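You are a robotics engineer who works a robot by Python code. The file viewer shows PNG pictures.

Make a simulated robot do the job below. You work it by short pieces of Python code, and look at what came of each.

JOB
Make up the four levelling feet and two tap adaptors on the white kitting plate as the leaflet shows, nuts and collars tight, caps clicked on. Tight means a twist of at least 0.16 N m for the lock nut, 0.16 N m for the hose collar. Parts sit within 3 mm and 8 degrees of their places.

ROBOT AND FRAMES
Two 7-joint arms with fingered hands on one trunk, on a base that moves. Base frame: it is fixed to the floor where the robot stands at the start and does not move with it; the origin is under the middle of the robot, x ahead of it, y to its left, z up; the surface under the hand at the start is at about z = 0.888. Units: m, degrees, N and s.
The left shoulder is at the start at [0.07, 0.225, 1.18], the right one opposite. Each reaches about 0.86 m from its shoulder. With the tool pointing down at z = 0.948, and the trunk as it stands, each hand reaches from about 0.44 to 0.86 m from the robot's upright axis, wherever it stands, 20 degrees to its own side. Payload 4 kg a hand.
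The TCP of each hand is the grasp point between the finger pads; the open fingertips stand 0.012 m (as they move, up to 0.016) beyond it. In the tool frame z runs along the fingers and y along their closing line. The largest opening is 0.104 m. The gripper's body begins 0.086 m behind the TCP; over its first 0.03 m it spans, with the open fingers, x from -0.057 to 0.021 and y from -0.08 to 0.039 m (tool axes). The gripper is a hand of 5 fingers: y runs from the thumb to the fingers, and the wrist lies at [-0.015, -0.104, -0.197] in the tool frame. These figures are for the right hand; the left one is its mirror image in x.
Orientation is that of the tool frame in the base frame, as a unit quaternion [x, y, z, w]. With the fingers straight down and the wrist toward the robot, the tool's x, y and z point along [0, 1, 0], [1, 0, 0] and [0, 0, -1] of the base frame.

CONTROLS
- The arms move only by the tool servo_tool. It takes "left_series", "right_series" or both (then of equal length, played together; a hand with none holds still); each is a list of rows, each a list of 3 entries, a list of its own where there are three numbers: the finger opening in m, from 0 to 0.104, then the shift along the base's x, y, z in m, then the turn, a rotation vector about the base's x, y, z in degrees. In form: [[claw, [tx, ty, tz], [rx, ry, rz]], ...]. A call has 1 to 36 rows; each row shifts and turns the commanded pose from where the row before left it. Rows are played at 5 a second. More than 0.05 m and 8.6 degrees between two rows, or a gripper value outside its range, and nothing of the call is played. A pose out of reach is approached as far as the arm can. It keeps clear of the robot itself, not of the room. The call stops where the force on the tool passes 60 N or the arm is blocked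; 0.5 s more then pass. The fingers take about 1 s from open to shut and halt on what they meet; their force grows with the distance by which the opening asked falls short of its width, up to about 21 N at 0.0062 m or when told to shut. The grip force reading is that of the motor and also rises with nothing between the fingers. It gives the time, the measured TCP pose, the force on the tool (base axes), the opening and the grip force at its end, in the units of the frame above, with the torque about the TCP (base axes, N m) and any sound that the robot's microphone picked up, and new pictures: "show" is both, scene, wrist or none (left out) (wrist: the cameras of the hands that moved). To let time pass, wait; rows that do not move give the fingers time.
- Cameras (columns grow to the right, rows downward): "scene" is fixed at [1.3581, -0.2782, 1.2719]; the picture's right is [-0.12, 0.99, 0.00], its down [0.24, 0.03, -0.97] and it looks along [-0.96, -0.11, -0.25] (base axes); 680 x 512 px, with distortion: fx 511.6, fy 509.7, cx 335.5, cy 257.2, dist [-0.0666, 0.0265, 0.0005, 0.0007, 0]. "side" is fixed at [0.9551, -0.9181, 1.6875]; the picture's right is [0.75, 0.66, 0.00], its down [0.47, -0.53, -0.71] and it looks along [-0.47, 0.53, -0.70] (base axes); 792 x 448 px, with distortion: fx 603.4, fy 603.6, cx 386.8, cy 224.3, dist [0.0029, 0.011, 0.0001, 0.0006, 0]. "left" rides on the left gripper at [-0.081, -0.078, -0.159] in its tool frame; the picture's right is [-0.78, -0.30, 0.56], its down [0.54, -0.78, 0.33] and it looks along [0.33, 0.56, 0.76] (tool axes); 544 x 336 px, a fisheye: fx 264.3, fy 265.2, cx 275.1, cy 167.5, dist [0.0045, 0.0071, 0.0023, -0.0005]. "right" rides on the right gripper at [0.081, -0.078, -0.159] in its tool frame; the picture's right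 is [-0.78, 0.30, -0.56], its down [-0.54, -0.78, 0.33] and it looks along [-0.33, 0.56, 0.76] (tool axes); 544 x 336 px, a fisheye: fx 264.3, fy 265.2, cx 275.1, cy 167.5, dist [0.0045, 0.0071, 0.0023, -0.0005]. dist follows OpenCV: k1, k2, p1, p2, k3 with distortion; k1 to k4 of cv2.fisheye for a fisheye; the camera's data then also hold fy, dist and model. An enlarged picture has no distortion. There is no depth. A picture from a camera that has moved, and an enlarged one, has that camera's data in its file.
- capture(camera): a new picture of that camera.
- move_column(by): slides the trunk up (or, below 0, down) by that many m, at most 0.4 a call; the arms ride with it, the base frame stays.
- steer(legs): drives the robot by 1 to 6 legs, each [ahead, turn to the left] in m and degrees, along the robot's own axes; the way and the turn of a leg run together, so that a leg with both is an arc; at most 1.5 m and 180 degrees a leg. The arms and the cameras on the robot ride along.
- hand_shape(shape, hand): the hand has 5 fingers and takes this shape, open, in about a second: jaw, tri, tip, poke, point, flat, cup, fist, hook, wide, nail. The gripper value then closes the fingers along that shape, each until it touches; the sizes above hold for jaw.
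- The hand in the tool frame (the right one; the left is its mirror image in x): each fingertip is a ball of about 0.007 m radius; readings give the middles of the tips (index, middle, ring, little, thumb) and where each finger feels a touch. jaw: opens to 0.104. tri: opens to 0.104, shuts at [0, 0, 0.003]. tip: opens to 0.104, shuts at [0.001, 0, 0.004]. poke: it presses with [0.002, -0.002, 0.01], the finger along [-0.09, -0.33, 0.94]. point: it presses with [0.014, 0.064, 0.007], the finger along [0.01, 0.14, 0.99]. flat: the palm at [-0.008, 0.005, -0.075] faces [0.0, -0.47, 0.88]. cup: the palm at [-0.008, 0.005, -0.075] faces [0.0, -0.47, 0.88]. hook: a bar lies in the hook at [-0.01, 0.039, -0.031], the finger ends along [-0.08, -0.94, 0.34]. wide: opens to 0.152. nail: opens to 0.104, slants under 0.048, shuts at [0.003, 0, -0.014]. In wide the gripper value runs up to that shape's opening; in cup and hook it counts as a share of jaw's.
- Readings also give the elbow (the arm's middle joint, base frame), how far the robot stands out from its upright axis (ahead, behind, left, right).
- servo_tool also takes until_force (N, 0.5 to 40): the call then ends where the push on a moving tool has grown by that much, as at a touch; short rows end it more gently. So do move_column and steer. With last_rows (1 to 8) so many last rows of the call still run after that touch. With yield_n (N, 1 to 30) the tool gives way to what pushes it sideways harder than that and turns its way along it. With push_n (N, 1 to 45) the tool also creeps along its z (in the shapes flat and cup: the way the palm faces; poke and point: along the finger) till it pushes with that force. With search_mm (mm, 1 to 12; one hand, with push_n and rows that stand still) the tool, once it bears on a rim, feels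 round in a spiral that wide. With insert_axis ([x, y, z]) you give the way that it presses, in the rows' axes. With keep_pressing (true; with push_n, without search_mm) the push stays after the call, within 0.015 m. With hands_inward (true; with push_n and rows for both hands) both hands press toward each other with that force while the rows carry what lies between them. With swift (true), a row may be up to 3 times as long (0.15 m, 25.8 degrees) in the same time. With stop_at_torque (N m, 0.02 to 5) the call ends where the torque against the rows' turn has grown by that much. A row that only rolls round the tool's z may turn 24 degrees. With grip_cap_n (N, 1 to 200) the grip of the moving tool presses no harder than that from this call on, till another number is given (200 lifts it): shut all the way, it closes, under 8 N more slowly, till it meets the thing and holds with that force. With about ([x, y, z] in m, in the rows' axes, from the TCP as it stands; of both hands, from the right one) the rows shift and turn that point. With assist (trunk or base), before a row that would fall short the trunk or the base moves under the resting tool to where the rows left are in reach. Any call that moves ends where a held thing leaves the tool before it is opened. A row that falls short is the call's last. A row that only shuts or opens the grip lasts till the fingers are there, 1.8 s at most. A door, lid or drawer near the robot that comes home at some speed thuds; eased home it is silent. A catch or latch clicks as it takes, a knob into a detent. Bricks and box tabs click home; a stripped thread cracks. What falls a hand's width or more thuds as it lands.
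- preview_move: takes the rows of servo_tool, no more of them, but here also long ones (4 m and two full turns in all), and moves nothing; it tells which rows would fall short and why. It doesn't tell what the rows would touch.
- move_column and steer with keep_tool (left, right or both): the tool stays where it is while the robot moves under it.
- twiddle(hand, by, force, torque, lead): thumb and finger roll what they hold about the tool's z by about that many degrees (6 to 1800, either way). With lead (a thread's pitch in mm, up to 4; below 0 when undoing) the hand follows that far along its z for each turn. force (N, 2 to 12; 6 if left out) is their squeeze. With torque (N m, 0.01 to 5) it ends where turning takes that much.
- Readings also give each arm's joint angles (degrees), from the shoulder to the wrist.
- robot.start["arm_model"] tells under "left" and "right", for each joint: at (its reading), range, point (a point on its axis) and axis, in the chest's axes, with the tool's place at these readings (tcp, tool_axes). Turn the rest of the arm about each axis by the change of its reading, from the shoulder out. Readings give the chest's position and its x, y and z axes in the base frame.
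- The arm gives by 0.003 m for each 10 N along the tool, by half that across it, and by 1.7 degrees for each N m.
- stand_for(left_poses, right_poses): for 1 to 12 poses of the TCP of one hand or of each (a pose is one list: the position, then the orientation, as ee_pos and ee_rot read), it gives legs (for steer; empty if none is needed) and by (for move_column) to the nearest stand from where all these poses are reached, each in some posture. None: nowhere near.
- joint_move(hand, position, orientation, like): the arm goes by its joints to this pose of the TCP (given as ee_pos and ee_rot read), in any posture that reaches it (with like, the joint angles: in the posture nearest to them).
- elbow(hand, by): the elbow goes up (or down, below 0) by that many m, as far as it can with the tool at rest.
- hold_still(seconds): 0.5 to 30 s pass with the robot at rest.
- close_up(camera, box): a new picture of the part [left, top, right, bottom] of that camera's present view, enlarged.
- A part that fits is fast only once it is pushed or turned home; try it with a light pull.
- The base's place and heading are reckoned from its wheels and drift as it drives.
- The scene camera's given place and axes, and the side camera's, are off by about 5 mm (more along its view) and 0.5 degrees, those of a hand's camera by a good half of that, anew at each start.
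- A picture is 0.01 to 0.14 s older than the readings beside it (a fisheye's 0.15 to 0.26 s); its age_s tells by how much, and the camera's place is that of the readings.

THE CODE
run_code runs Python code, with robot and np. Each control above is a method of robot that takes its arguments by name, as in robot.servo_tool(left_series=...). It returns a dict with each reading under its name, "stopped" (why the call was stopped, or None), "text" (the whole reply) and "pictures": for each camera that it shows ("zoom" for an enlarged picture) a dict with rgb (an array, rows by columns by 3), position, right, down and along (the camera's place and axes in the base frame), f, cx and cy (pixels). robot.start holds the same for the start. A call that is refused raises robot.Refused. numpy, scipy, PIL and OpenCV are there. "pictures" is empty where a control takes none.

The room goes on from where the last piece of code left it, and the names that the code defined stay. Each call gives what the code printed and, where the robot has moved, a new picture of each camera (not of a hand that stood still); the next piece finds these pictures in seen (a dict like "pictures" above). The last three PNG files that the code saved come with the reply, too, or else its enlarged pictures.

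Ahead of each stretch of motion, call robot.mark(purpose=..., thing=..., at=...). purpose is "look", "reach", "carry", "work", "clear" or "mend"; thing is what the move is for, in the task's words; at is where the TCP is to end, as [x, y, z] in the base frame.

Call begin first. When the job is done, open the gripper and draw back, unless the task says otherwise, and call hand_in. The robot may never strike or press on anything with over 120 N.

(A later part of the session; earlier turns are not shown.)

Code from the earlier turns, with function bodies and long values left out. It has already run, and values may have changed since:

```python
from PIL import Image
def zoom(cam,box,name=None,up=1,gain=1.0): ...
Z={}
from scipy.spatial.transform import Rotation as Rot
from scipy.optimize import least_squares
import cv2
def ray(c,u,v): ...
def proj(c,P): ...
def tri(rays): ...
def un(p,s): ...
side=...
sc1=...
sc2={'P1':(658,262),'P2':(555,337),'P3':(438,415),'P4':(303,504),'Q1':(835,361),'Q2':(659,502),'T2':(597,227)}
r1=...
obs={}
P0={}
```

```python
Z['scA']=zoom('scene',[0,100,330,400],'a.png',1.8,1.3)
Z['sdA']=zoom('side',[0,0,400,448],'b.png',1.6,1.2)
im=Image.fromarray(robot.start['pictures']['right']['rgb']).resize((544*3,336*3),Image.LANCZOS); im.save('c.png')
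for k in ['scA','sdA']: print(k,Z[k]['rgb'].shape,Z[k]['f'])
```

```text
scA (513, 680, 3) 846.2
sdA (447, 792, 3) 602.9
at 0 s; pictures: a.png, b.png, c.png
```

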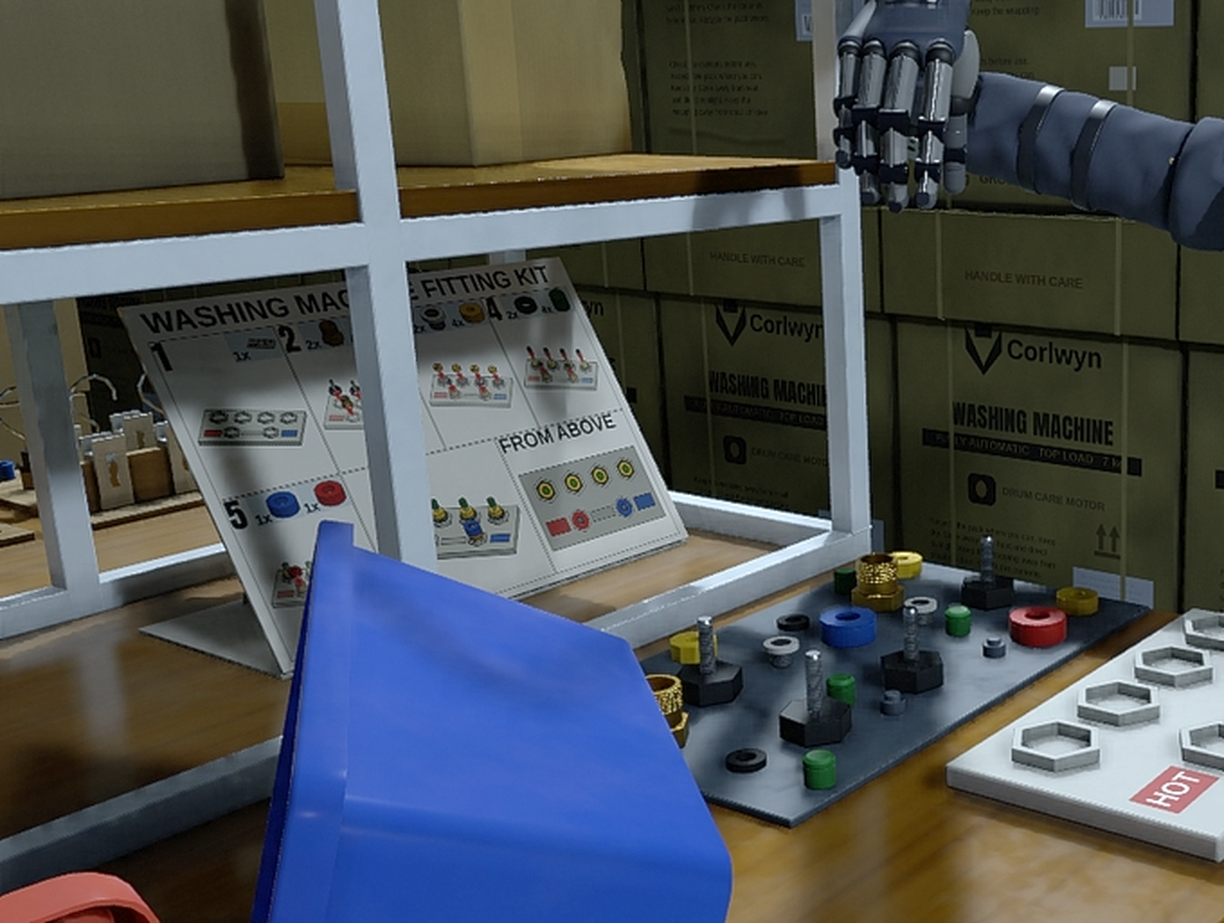

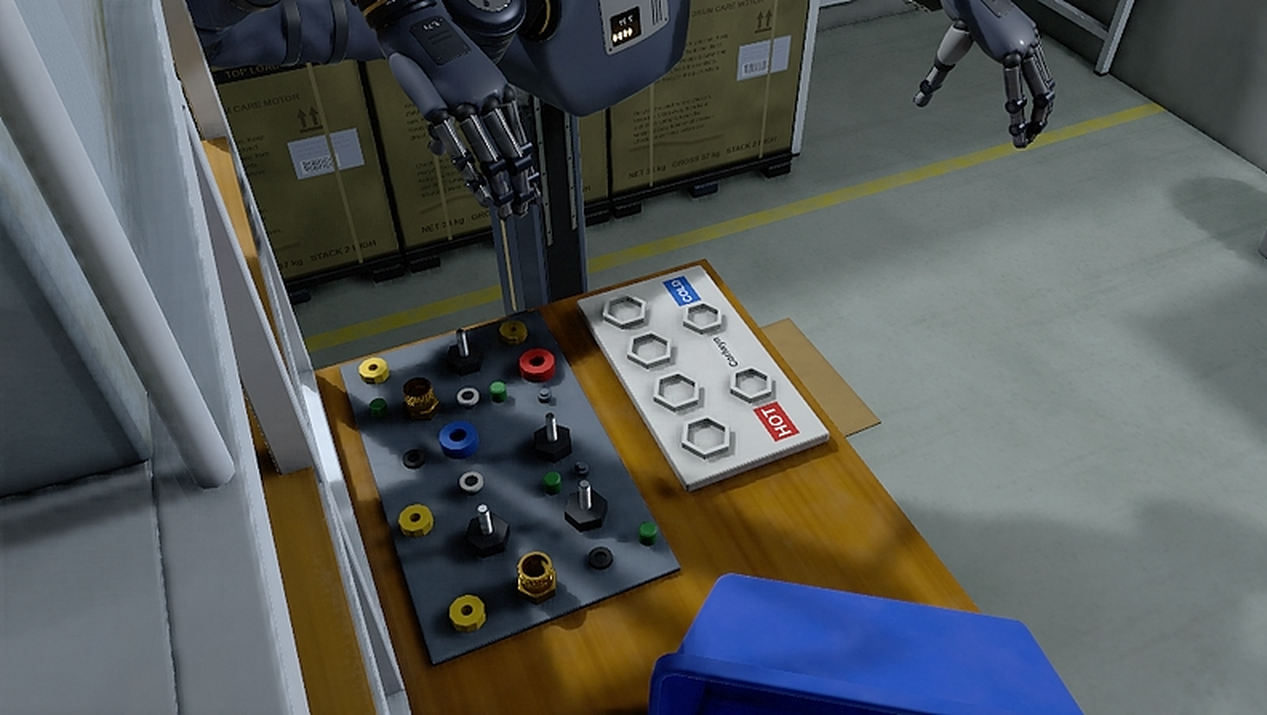

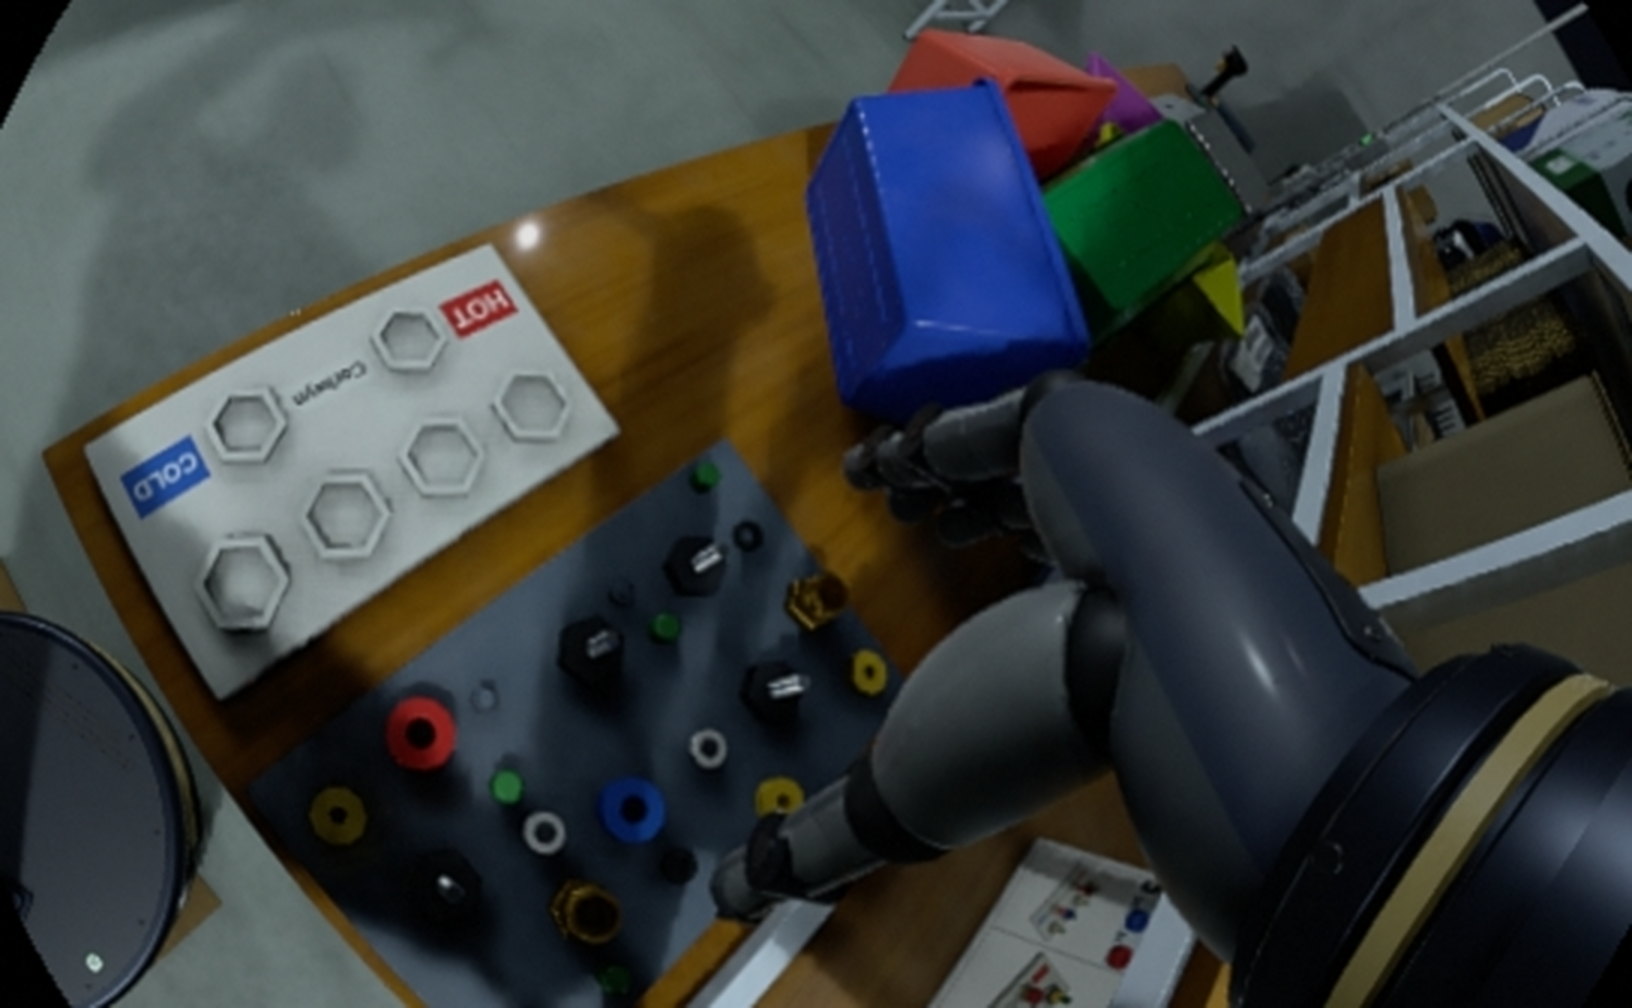

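```python
Z['rleaf']=zoom('right',[305,275,405,336],'a.png',2,1.3)
def onz(c,uv,z):
    o,d=ray(c,*uv); return o+d*(z-o[2])/d[2]
t=P0['P4']-P0['P1']; ang=np.arctan2(t[1],t[0]); print('bench angle',np.degrees(ang))
tv=np.array([np.cos(ang),np.sin(ang),0]); nv=np.array([-np.sin(ang),np.cos(ang),0])
def sd(p): return np.array([p@tv,p@nv,p[2]])
for k in P0: print(k,sd(P0[k]))
print('bench corner',sd(onz(Z['sdA'],un((706,260),1.6),0.888)),sd(onz(Z['sdA'],un((977,610),1.6),0.888)), sd(onz(Z['sdA'],un((316,372),1.6),0.888)))
print('rail front',sd(onz(Z['sdA'],un((318,385),1.6),0.888)),sd(onz(Z['sdA'],un((411,712),1.6),0.888)))
def ond(c,uv,dd):
    o,d=ray(c,*uv); return o+d*(dd-o@nv)/(d@nv)
for nm,uv in [('rail bottom',(660,640)),('rail bottom2',(835,567))]: print(nm,sd(onz(Z['scA'],un(uv,1.8),0.888)))
for dd in [-0.46,-0.48]:
  for nm,uv in [('endpost far',(870,530)),('endpost near',(852,532)),('midpost far',(437,565)),('midpost near',(402,558)),('upper rail bottom',(410,262)),('shelf top',(403,192))]: print(dd,nm,sd(ond(Z['scA'],un(uv,1.8),dd)))
# bin corner
for a,b in [((725,573),(632,648)),((1020,620),(732,862)),((660,657),(350,522))]:
    p,e=tri([ray(Z['sdA'],*un(a,1.6)),ray(Z['scA'],*un(b,1.8))]); print('bin',sd(p),e)
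print('cardboard',sd(onz(Z['sdA'],un((790,318),1.6),0)),sd(onz(Z['sdA'],un((880,423),1.6),0)))
```

```text
bench angle -24.13283658240474
F1 [ 0.4443 -0.3148  0.9533]
F2 [ 0.6023 -0.2689  0.9516]
F3 [ 0.6965 -0.2694  0.9501]
F4 [ 0.6856 -0.3661  0.9518]
N1 [ 0.4226 -0.251   0.9127]
N2 [ 0.4203 -0.4142  0.9163]
N3 [ 0.6415 -0.4247  0.9152]
N4 [ 0.7593 -0.4092  0.913 ]
R [ 0.4883 -0.2441  0.9171]
B [ 0.558  -0.3567  0.9175]
C1 [ 0.5087 -0.2974  0.9172]
C2 [ 0.48   -0.4229  0.9187]
C3 [ 0.6514 -0.2873  0.9158]
C4 [ 0.7466 -0.2246  0.9142]
S1 [ 0.5077 -0.3309  0.9179]
S2 [ 0.6214 -0.3621  0.9167]
W1 [ 0.5595 -0.4063  0.9069]
W2 [ 0.7502 -0.2757  0.9045]
A1 [ 0.4951 -0.3793  0.9397]
A2 [ 0.7566 -0.3402  0.9387]
P1 [ 0.45   -0.1201  0.9188]
P2 [ 0.5223 -0.1195  0.9178]
P3 [ 0.5938 -0.1199  0.9177]
P4 [ 0.6654 -0.1201  0.9179]
Q1 [ 0.4981 -0.0399  0.9167]
Q2 [ 0.6159 -0.0364  0.9174]
G1 [ 0.5318 -0.2517  0.9117]
G2 [ 0.6446 -0.2523  0.9107]
M1 [ 0.7894 -0.2096  0.8959]
M2 [ 0.3889 -0.2084  0.9   ]
M3 [ 0.3936 -0.4495  0.9076]
T1 [ 0.712  -0.1637  0.9081]
T2 [ 0.4059 -0.1636  0.9112]
bench corner [0.3721 0.0317 0.888 ] [0.9395 0.0288 0.888 ] [ 0.3709 -0.4752  0.888 ]
rail front [ 0.393 -0.477  0.888] [ 0.8199 -0.4777  0.888 ]
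rail bottom [ 0.6042 -0.4915  0.888 ]
rail bottom2 [ 0.399  -0.4959  0.888 ]
-0.46 endpost far [ 0.3954 -0.46    0.9248]
-0.46 endpost near [ 0.4189 -0.46    0.9289]
-0.46 midpost far [ 0.8045 -0.46    1.0038]
-0.46 midpost near [ 0.8269 -0.46    1.014 ]
-0.46 upper rail bottom [ 0.8011 -0.46    1.1818]
-0.46 shelf top [ 0.8009 -0.46    1.2207]
-0.48 endpost far [ 0.3703 -0.48    0.9157]
-0.48 endpost near [ 0.3943 -0.48    0.9199]
-0.48 midpost far [ 0.7901 -0.48    0.9968]
-0.48 midpost near [ 0.8131 -0.48    1.0072]
-0.48 upper rail bottom [ 0.7866 -0.48    1.1795]
-0.48 shelf top [ 0.7864 -0.48    1.2193]
bin [ 0.8825 -0.2149  1.0237] [np.float64(0.000498459202801996), np.float64(0.0004984592028019273)]
bin [ 1.0142 -0.0296  1.026 ] [np.float64(0.0011943380355149743), np.float64(0.001194338035515019)]
bin [ 0.9571 -0.3072  1.0884] [np.float64(0.0008820233177613251), np.float64(0.0008820233177612171)]
cardboard [-0.2959  0.6552  0.    ] [ 0.1065  0.6621 -0.    ]
at 0 s; pictures: a.png
```

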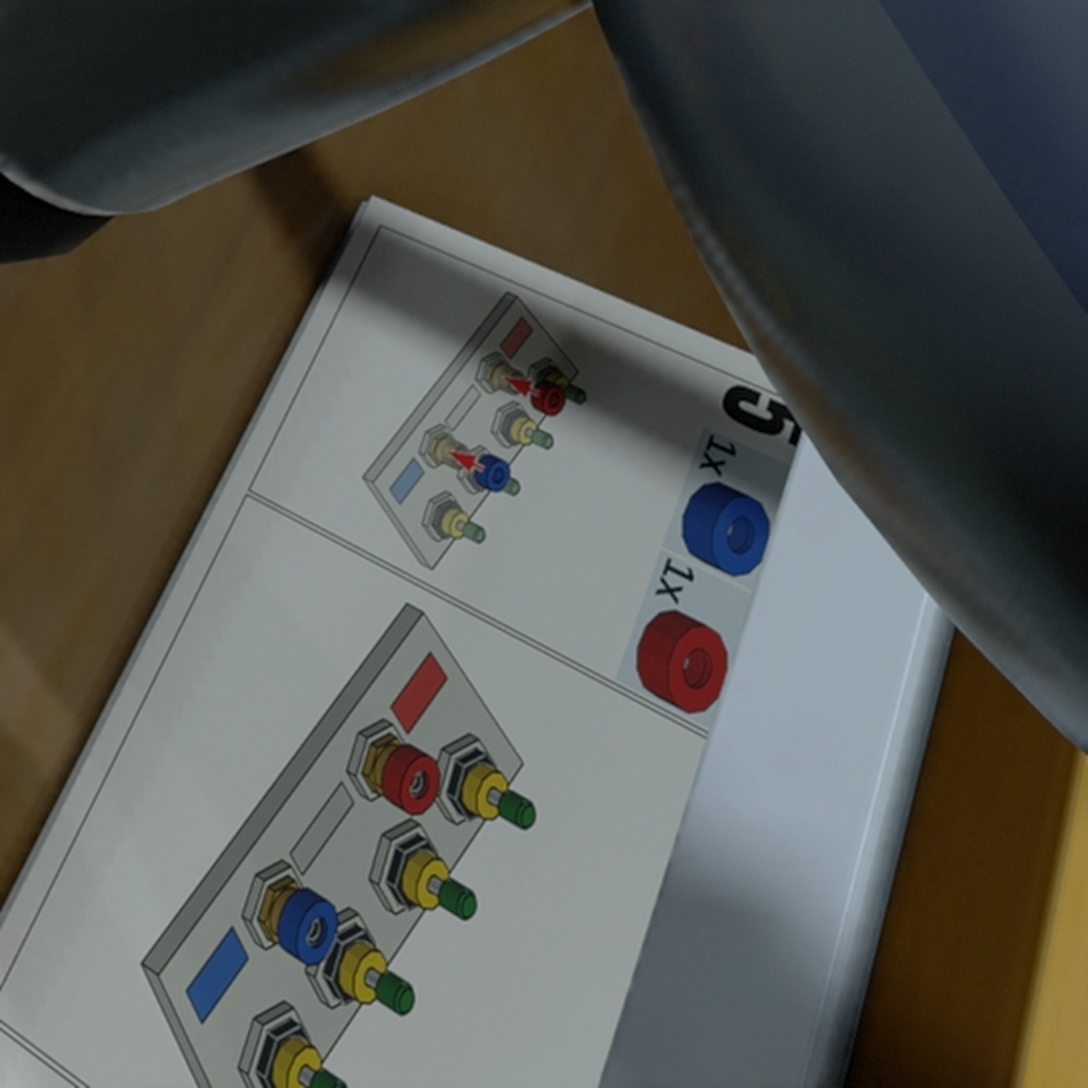

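```python
AM=robot.start['arm_model']['right']
q0=np.array(AM['at']);JP=np.array(AM['point']);JA=np.array(AM['axis']);JR=np.array(AM['range'])
TA=np.array(AM['tool_axes']).T; TC=np.array(AM['tcp'])
CP=np.array(robot.start['chest position']);CA=np.array(robot.start['chest axes']).T
def fk(q,cp=CP,ca=CA):
    Rm=np.eye(3);tt=np.zeros(3);pts=[]
    for i in range(7):
        pts.append(Rm@JP[i]+tt)
        Ri=Rot.from_rotvec(JA[i]/np.linalg.norm(JA[i])*np.radians(q[i]-q0[i])).as_matrix()
        tt=tt+Rm@(JP[i]-Ri@JP[i]);Rm=Rm@Ri
    return cp+ca@(Rm@TC+tt),ca@Rm@TA,np.array([cp+ca@p for p in pts])
p,Rm,pts=fk(q0);print(p,Rot.from_matrix(Rm).as_quat(),pts)
def Rtool(th):  # th: direction of tool y in base, degrees
    a=np.radians(th); y=np.array([np.cos(a),np.sin(a),0]); z=np.array([0,0,-1.]); return np.stack([np.cross(y,z),y,z],1)
print(Rtool(0))
def pv(p,th,frm=None):
    cur=np.array(robot.start['right_ee_pos']);Rc=Rot.from_quat(robot.start['right_ee_rot'])
    rv=(Rot.from_matrix(Rtool(th))*Rc.inv()).as_rotvec(degrees=True)
    return robot.preview_move(right_series=[[0.05,list(map(float,p-cur)),list(map(float,rv))]])
for k,th in [('P1',-90),('Q1',-90),('N4',-80),('N2',-114),('N1',-90),('Q2',-90)]:
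    r=pv(P0[k],th); print(k,th,r['text'])
print(r.keys())
```

```text
[ 0.3589 -0.4591  1.2203] [ 0.7087  0.7053 -0.007   0.012 ] [[ 0.0701 -0.1554  1.1806]
 [ 0.0701 -0.2255  1.1807]
 [ 0.0421 -0.3181  1.2014]
 [-0.0074 -0.5364  1.2618]
 [ 0.0767 -0.5268  1.3174]
 [ 0.253  -0.4683  1.417 ]
 [ 0.2864 -0.4696  1.3734]]
[[-0.  1.  0.]
 [ 1.  0.  0.]
 [ 0.  0. -1.]]
P1 -90 every row is in reach
right fingertips at the last pose, as now bent (base frame): [[0.366, -0.351, 0.914], [0.349, -0.352, 0.913], [0.332, -0.352, 0.917], [0.317, -0.35, 0.936], [0.36, -0.234, 0.915]]
Q1 -90 every row is in reach
right fingertips at the last pose, as now bent (base frame): [[0.443, -0.297, 0.912], [0.426, -0.298, 0.911], [0.409, -0.298, 0.915], [0.394, -0.296, 0.934], [0.437, -0.18, 0.913]]
N4 -80 every row is in reach
right fingertips at the last pose, as now bent (base frame): [[0.54, -0.739, 0.908], [0.523, -0.743, 0.907], [0.507, -0.746, 0.911], [0.492, -0.747, 0.93], [0.514, -0.625, 0.909]]
N2 -114 every row is in reach
right fingertips at the last pose, as now bent (base frame): [[0.194, -0.604, 0.911], [0.179, -0.598, 0.91], [0.163, -0.591, 0.915], [0.15, -0.584, 0.934], [0.237, -0.495, 0.912]]
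N1 -90 right hand would fall short: row 1 (row 1: joint 4 at its end (1 is at the shoulder); short by 0.145 m and 40.0 degrees; the last pose is in reach with the trunk moved by 0.05 m; with assist the robot looks for a place from which the rows are in reach)
right fingertips at the last pose, as now bent (base frame): [[0.287, -0.459, 0.908], [0.27, -0.46, 0.907], [0.253, -0.46, 0.911], [0.239, -0.458, 0.93], [0.282, -0.342, 0.909]]
Q2 -90 every row is in reach
right fingertips at the last pose, as now bent (base frame): [[0.552, -0.342, 0.912], [0.535, -0.343, 0.912], [0.518, -0.343, 0.916], [0.503, -0.341, 0.935], [0.546, -0.225, 0.914]]
dict_keys(['stopped', 'text', 'every row is in reach', 'right fingertips at the last pose, as now bent (base frame)', 'pictures'])
at 0 s; pictures: scene, side
```

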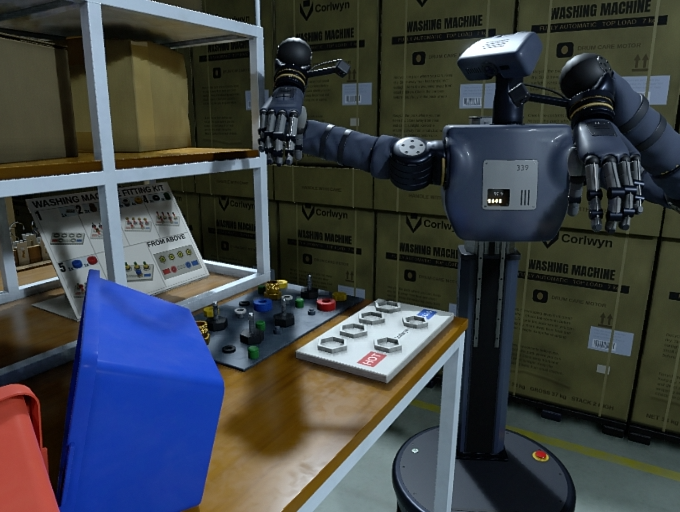

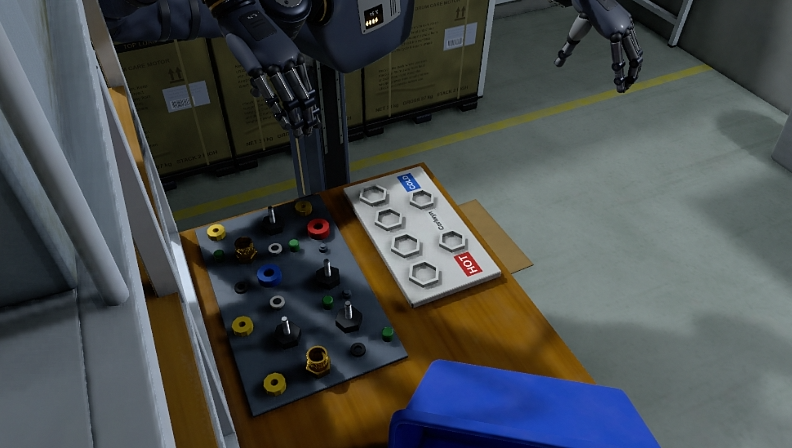

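```python
def tips_world(r,h='right'):
    R_=Rot.from_quat(r[h+'_ee_rot']).as_matrix(); return np.array(r[h+'_ee_pos'])+np.array(r[h+'_fingertips'])@R_.T
def draw(z,pts,name,up=1.6,gain=1.4,rad=0.007,col=(255,0,0)):
    a=np.clip(255*(z['rgb']/255.)**(1/gain),0,255).astype(np.uint8)
    a=cv2.resize(a,None,fx=up,fy=up,interpolation=cv2.INTER_CUBIC)
    for P in pts:
        uv=(proj(z,P)+0.5)*up-0.5; rr=z['f']*rad/((P-z['position'])@z['along'])*up
        cv2.circle(a,(int(uv[0]*16),int(uv[1]*16)),int(rr*16),col,1,cv2.LINE_AA,4)
    if name: Image.fromarray(a).save(name)
    return a
tw=tips_world(robot.start); tl=tips_world(robot.start,'left')
Z['h_sc']=zoom('scene',[235,100,335,175]); Z['h_sd']=zoom('side',[240,70,372,145]); Z['hl_sc']=zoom('scene',[555,165,665,248]); Z['hl_sd']=zoom('side',[535,30,667,105])
a=draw(Z['h_sc'],tw,None,1.2);b=draw(Z['hl_sc'],tl,None,1.2);Image.fromarray(np.hstack([a,b])).save('a.png')
a=draw(Z['h_sd'],tw,None,1.2);b=draw(Z['hl_sd'],tl,None,1.2);Image.fromarray(np.vstack([a,b])).save('b.png')
Z['h_r']=zoom('right',[220,130,390,320]); draw(Z['h_r'],tw,'c.png',1.8)
```

```text
at 0 s; pictures: a.png, b.png, c.png
```

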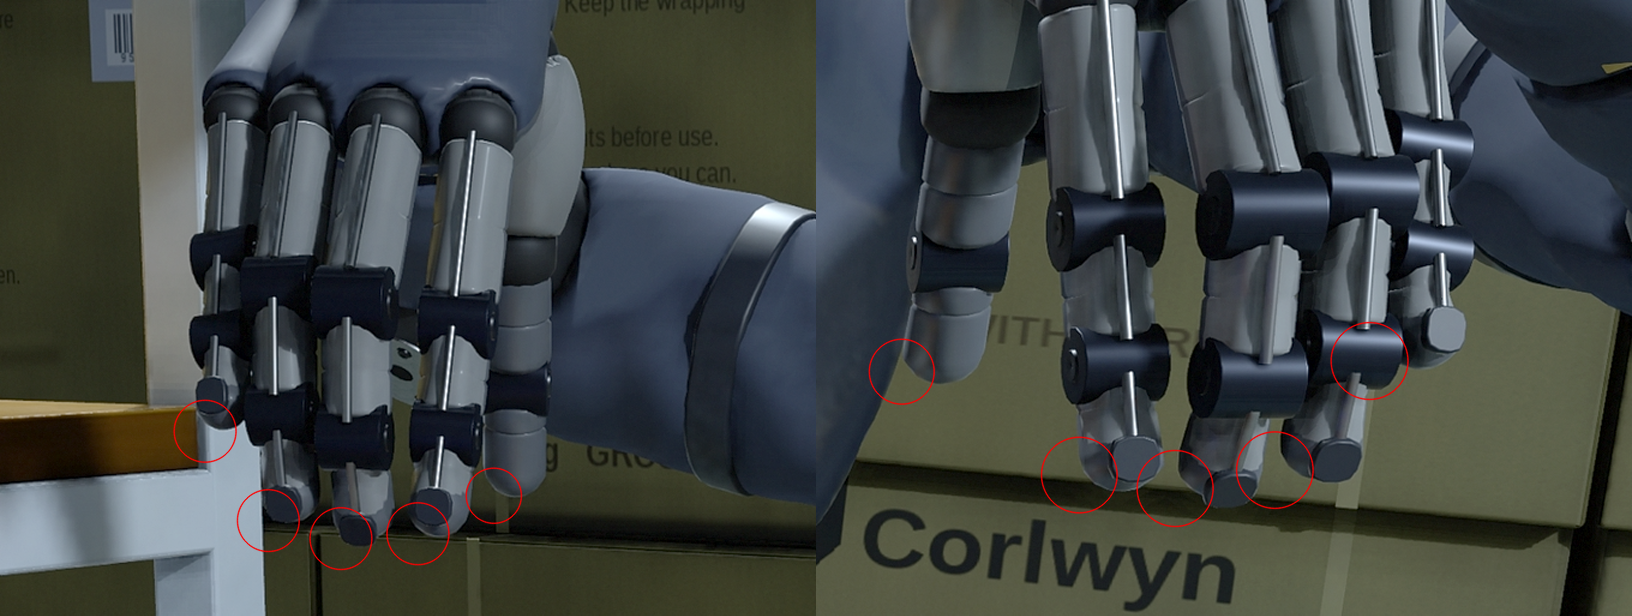

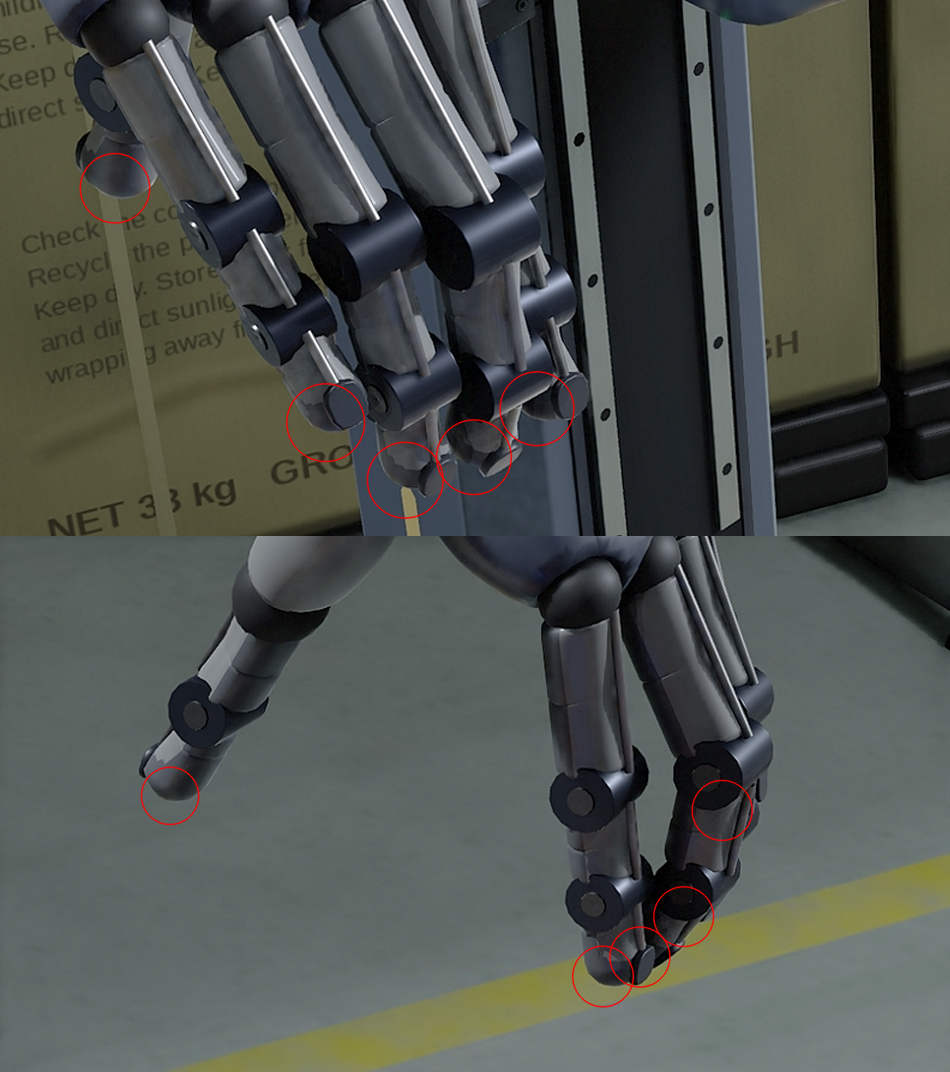

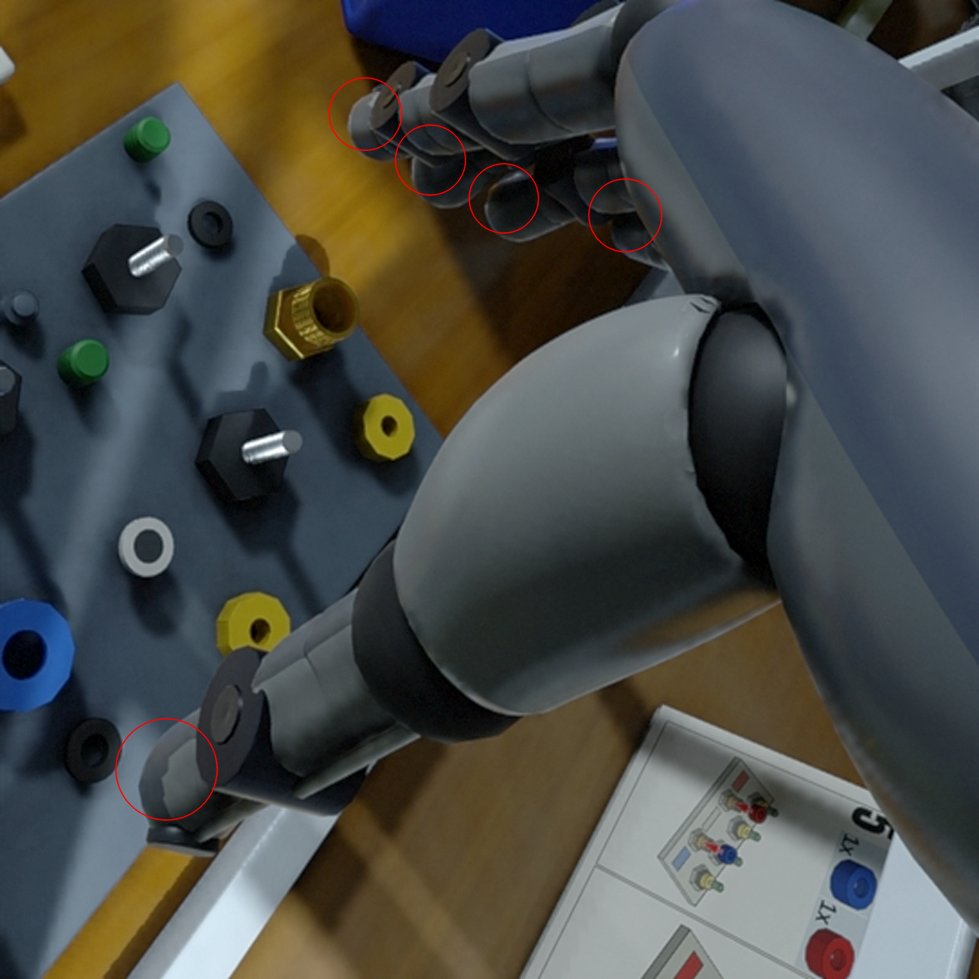

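```python
CORR={'scene':np.zeros(6),'side':np.zeros(6),'right':np.zeros(6)}  # rotvec(rad), trans(m) in camera frame
def cc(v,corr=None):
    k=CORR[v['cam']] if corr is None else corr
    M=np.stack([v['right'],v['down'],v['along']],1)
    U,_,Vt=np.linalg.svd(M);M=U@Vt
    M2=M@Rot.from_rotvec(k[:3]).as_matrix()
    o=dict(v);o['position']=v['position']+M@k[3:];o['right'],o['down'],o['along']=M2[:,0],M2[:,1],M2[:,2];return o
for k,c in [('side_all','side'),('s1','side'),('s2','side'),('sc1','scene'),('sc2','scene'),('r1','right')]: Z[k]['cam']=c
names=list(obs)
cams=['scene','side','right']
SIG={'scene':np.r_[[np.radians(.5)]*3,.005,.005,.008],'side':np.r_[[np.radians(.5)]*3,.005,.005,.008],'right':np.r_[[np.radians(.3)]*3,.003,.003,.003]}
def res(x):
    co={c:x[6*i:6*i+6] for i,c in enumerate(cams)};out=[co[c]/SIG[c] for c in cams]
    V={k:cc(Z[k],co[Z[k]['cam']]) for k in ['side_all','sc1','sc2','r1']}
    for i,k in enumerate(names):
        P=x[18+3*i:21+3*i]
        for key,uv in obs[k]: out.append((proj(V[key],P)-uv)/0.8)
    return np.concatenate(out)
x0=np.r_[np.zeros(18),np.concatenate([P0[k] for k in names])]
s=least_squares(res,x0,loss='soft_l1',x_scale=0.001)
for i,c in enumerate(cams): CORR[c]=s.x[6*i:6*i+6].copy(); print(c,np.degrees(CORR[c][:3]),CORR[c][3:]*1000)
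print(np.std(s.fun[18:]))
P1={k:s.x[18+3*i:21+3*i] for i,k in enumerate(names)}
for k in names: print(k,P1[k],sd(P1[k]))
```

```text
scene [-0.258  -0.4308  0.012 ] [-1.1683  2.3507  6.1774]
side [-0.3455 -0.0992 -0.2258] [-1.6805  1.7154 -2.6796]
right [ 0.0208 -0.0196  0.0427] [-0.3145 -1.5644 -1.1219]
0.5219035965446797
F1 [ 0.2768 -0.4744  0.9446] [ 0.4465 -0.3197  0.9446]
F2 [ 0.4419 -0.4959  0.9447] [ 0.6061 -0.2719  0.9447]
F3 [ 0.5289 -0.5352  0.9449] [ 0.7015 -0.2722  0.9449]
F4 [ 0.479  -0.6197  0.9456] [ 0.6906 -0.3697  0.9456]
N1 [ 0.2832 -0.4065  0.9048] [ 0.4246 -0.2552  0.9048]
N2 [ 0.213  -0.5563  0.9067] [ 0.4218 -0.4206  0.9067]
N3 [ 0.4135 -0.6551  0.9067] [ 0.6452 -0.4288  0.9067]
N4 [ 0.5288 -0.6888  0.9062] [ 0.7642 -0.4124  0.9062]
R [ 0.3467 -0.4271  0.9097] [ 0.491  -0.248   0.9097]
B [ 0.3649 -0.5594  0.9096] [ 0.5617 -0.3613  0.9096]
C1 [ 0.3436 -0.4845  0.9096] [ 0.5117 -0.3016  0.9096]
C2 [ 0.2648 -0.5886  0.9094] [ 0.4823 -0.4289  0.9094]
C3 [ 0.4799 -0.5333  0.9095] [ 0.656  -0.2905  0.9095]
C4 [ 0.5933 -0.5145  0.9095] [ 0.7518 -0.2269  0.9095]
S1 [ 0.3289 -0.515   0.9096] [ 0.5108 -0.3355  0.9096]
S2 [ 0.4214 -0.5901  0.9096] [ 0.6258 -0.3662  0.9096]
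W1 [ 0.3457 -0.6058  0.8986] [ 0.5632 -0.4115  0.8986]
W2 [ 0.5757 -0.5629  0.899 ] [ 0.7555 -0.2783  0.899 ]
A1 [ 0.297  -0.5545  0.9312] [ 0.4978 -0.3846  0.9312]
A2 [ 0.5545 -0.6241  0.9324] [ 0.7612 -0.3428  0.9324]
P1 [ 0.3624 -0.2979  0.9127] [ 0.4526 -0.1237  0.9127]
P2 [ 0.4295 -0.3268  0.9118] [ 0.5256 -0.1226  0.9118]
P3 [ 0.4952 -0.3562  0.9122] [ 0.5975 -0.1226  0.9122]
P4 [ 0.5611 -0.3857  0.9127] [ 0.6698 -0.1226  0.9127]
Q1 [ 0.4397 -0.2442  0.9118] [ 0.5011 -0.043   0.9118]
Q2 [ 0.5494 -0.2928  0.9129] [ 0.6211 -0.0425  0.9129]
G1 [ 0.384  -0.4519  0.9046] [ 0.5352 -0.2554  0.9046]
G2 [ 0.4878 -0.4983  0.9046] [ 0.6489 -0.2553  0.9046]
M1 [ 0.6382 -0.5176  0.8914] [ 0.7941 -0.2115  0.8914]
M2 [ 0.2695 -0.3538  0.8924] [ 0.3906 -0.2126  0.8924]
M3 [ 0.1709 -0.5758  0.8936] [ 0.3914 -0.4556  0.8936]
T1 [ 0.5855 -0.4437  0.9034] [ 0.7157 -0.1655  0.9034]
T2 [ 0.3041 -0.3198  0.9036] [ 0.4083 -0.1675  0.9036]
at 0 s; pictures: none, as the robot has not moved
```

```python
BASEV={c:dict(p,cam=c) for c,p in robot.start['pictures'].items()}
SZ={'scene':(680,512),'side':(792,448),'right':(544,336)}
def curview(cam):
    r=robot.capture(camera=cam); p=dict(r['pictures'][cam],cam=cam); BASEV[cam]=p; return p
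def tile(cam,P,half=None,zf=6.0):
    v=BASEV[cam]; uv=proj(cc(v),P); W,H=SZ[cam]
    if cam=='right':
        hw=hh=(half if half else 45)
    else: hw,hh=W/zf/2,H/zf/2
    if not(0<uv[0]<W and 0<uv[1]<H): return None
    u=np.clip(uv[0],hw,W-hw);w=np.clip(uv[1],hh,H-hh)
    z=robot.close_up(camera=cam,box=[float(u-hw),float(w-hh),float(u+hw),float(w+hh)])['pictures']['zoom']
    return dict(z,cam=cam)
parts=[k for k in names if k[0] not in 'MT']
T0={}
for k in parts:
    for c in cams:
        P=P1[k].copy()
        if k[0] in 'FA': P[2]-=0.022
        T0[k,c]=tile(c,P,half=25)
print({c:(T0['F2',c]['f'],T0['F2',c]['rgb'].shape) for c in cams})
def crop(v,P,size_m,out=400,gain=1.5,curves=None,pts=None):
    w=cc(v); uv=proj(w,P); sc=out/(w['f']*size_m/((P-w['position'])@w['along']))
    M=np.array([[sc,0,out/2-uv[0]*sc],[0,sc,out/2-uv[1]*sc]])
    a=np.clip(255*(v['rgb']/255.)**(1/gain),0,255).astype(np.uint8)
    a=cv2.warpAffine(a,M,(out,out),flags=cv2.INTER_CUBIC)
    for cv_ in (curves or []):
        q=proj(w,cv_)*sc+M[:,2]
        for p in q: cv2.circle(a,(int(p[0]*16),int(p[1]*16)),14,(255,0,255),-1,cv2.LINE_AA,4)
    for p in (pts if pts is not None else []):
        p=np.asarray(p)*sc+M[:,2]; cv2.circle(a,(int(p[0]*16),int(p[1]*16)),14,(0,255,0),-1,cv2.LINE_AA,4)
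    return a
def sheet(ims,n,name):
    h=ims[0].shape
    while len(ims)%n: ims=ims+[np.zeros(h,np.uint8)]
    Image.fromarray(np.vstack([np.hstack(ims[i:i+n]) for i in range(0,len(ims),n)])).save(name)
def ctr(k):
    P=P1[k].copy(); P[2]=(P[2]+(0.893 if k[0] not in 'PQ' else 0.905))/2; return P
sheet([crop(T0[k,c],ctr(k),0.08,400) for c in cams for k in ['F2','A1','P3','Q1']],4,'a.png')
sheet([crop(T0[k,c],ctr(k),0.05,330) for c in cams for k in ['N1','R','C1','S2','W2']],5,'b.png')
```

```text
{'scene': (3049.7, (513, 680, 3)), 'side': (3610.5, (447, 792, 3)), 'right': (2029.3, (544, 544, 3))}
at 0 s; pictures: a.png, b.png
```

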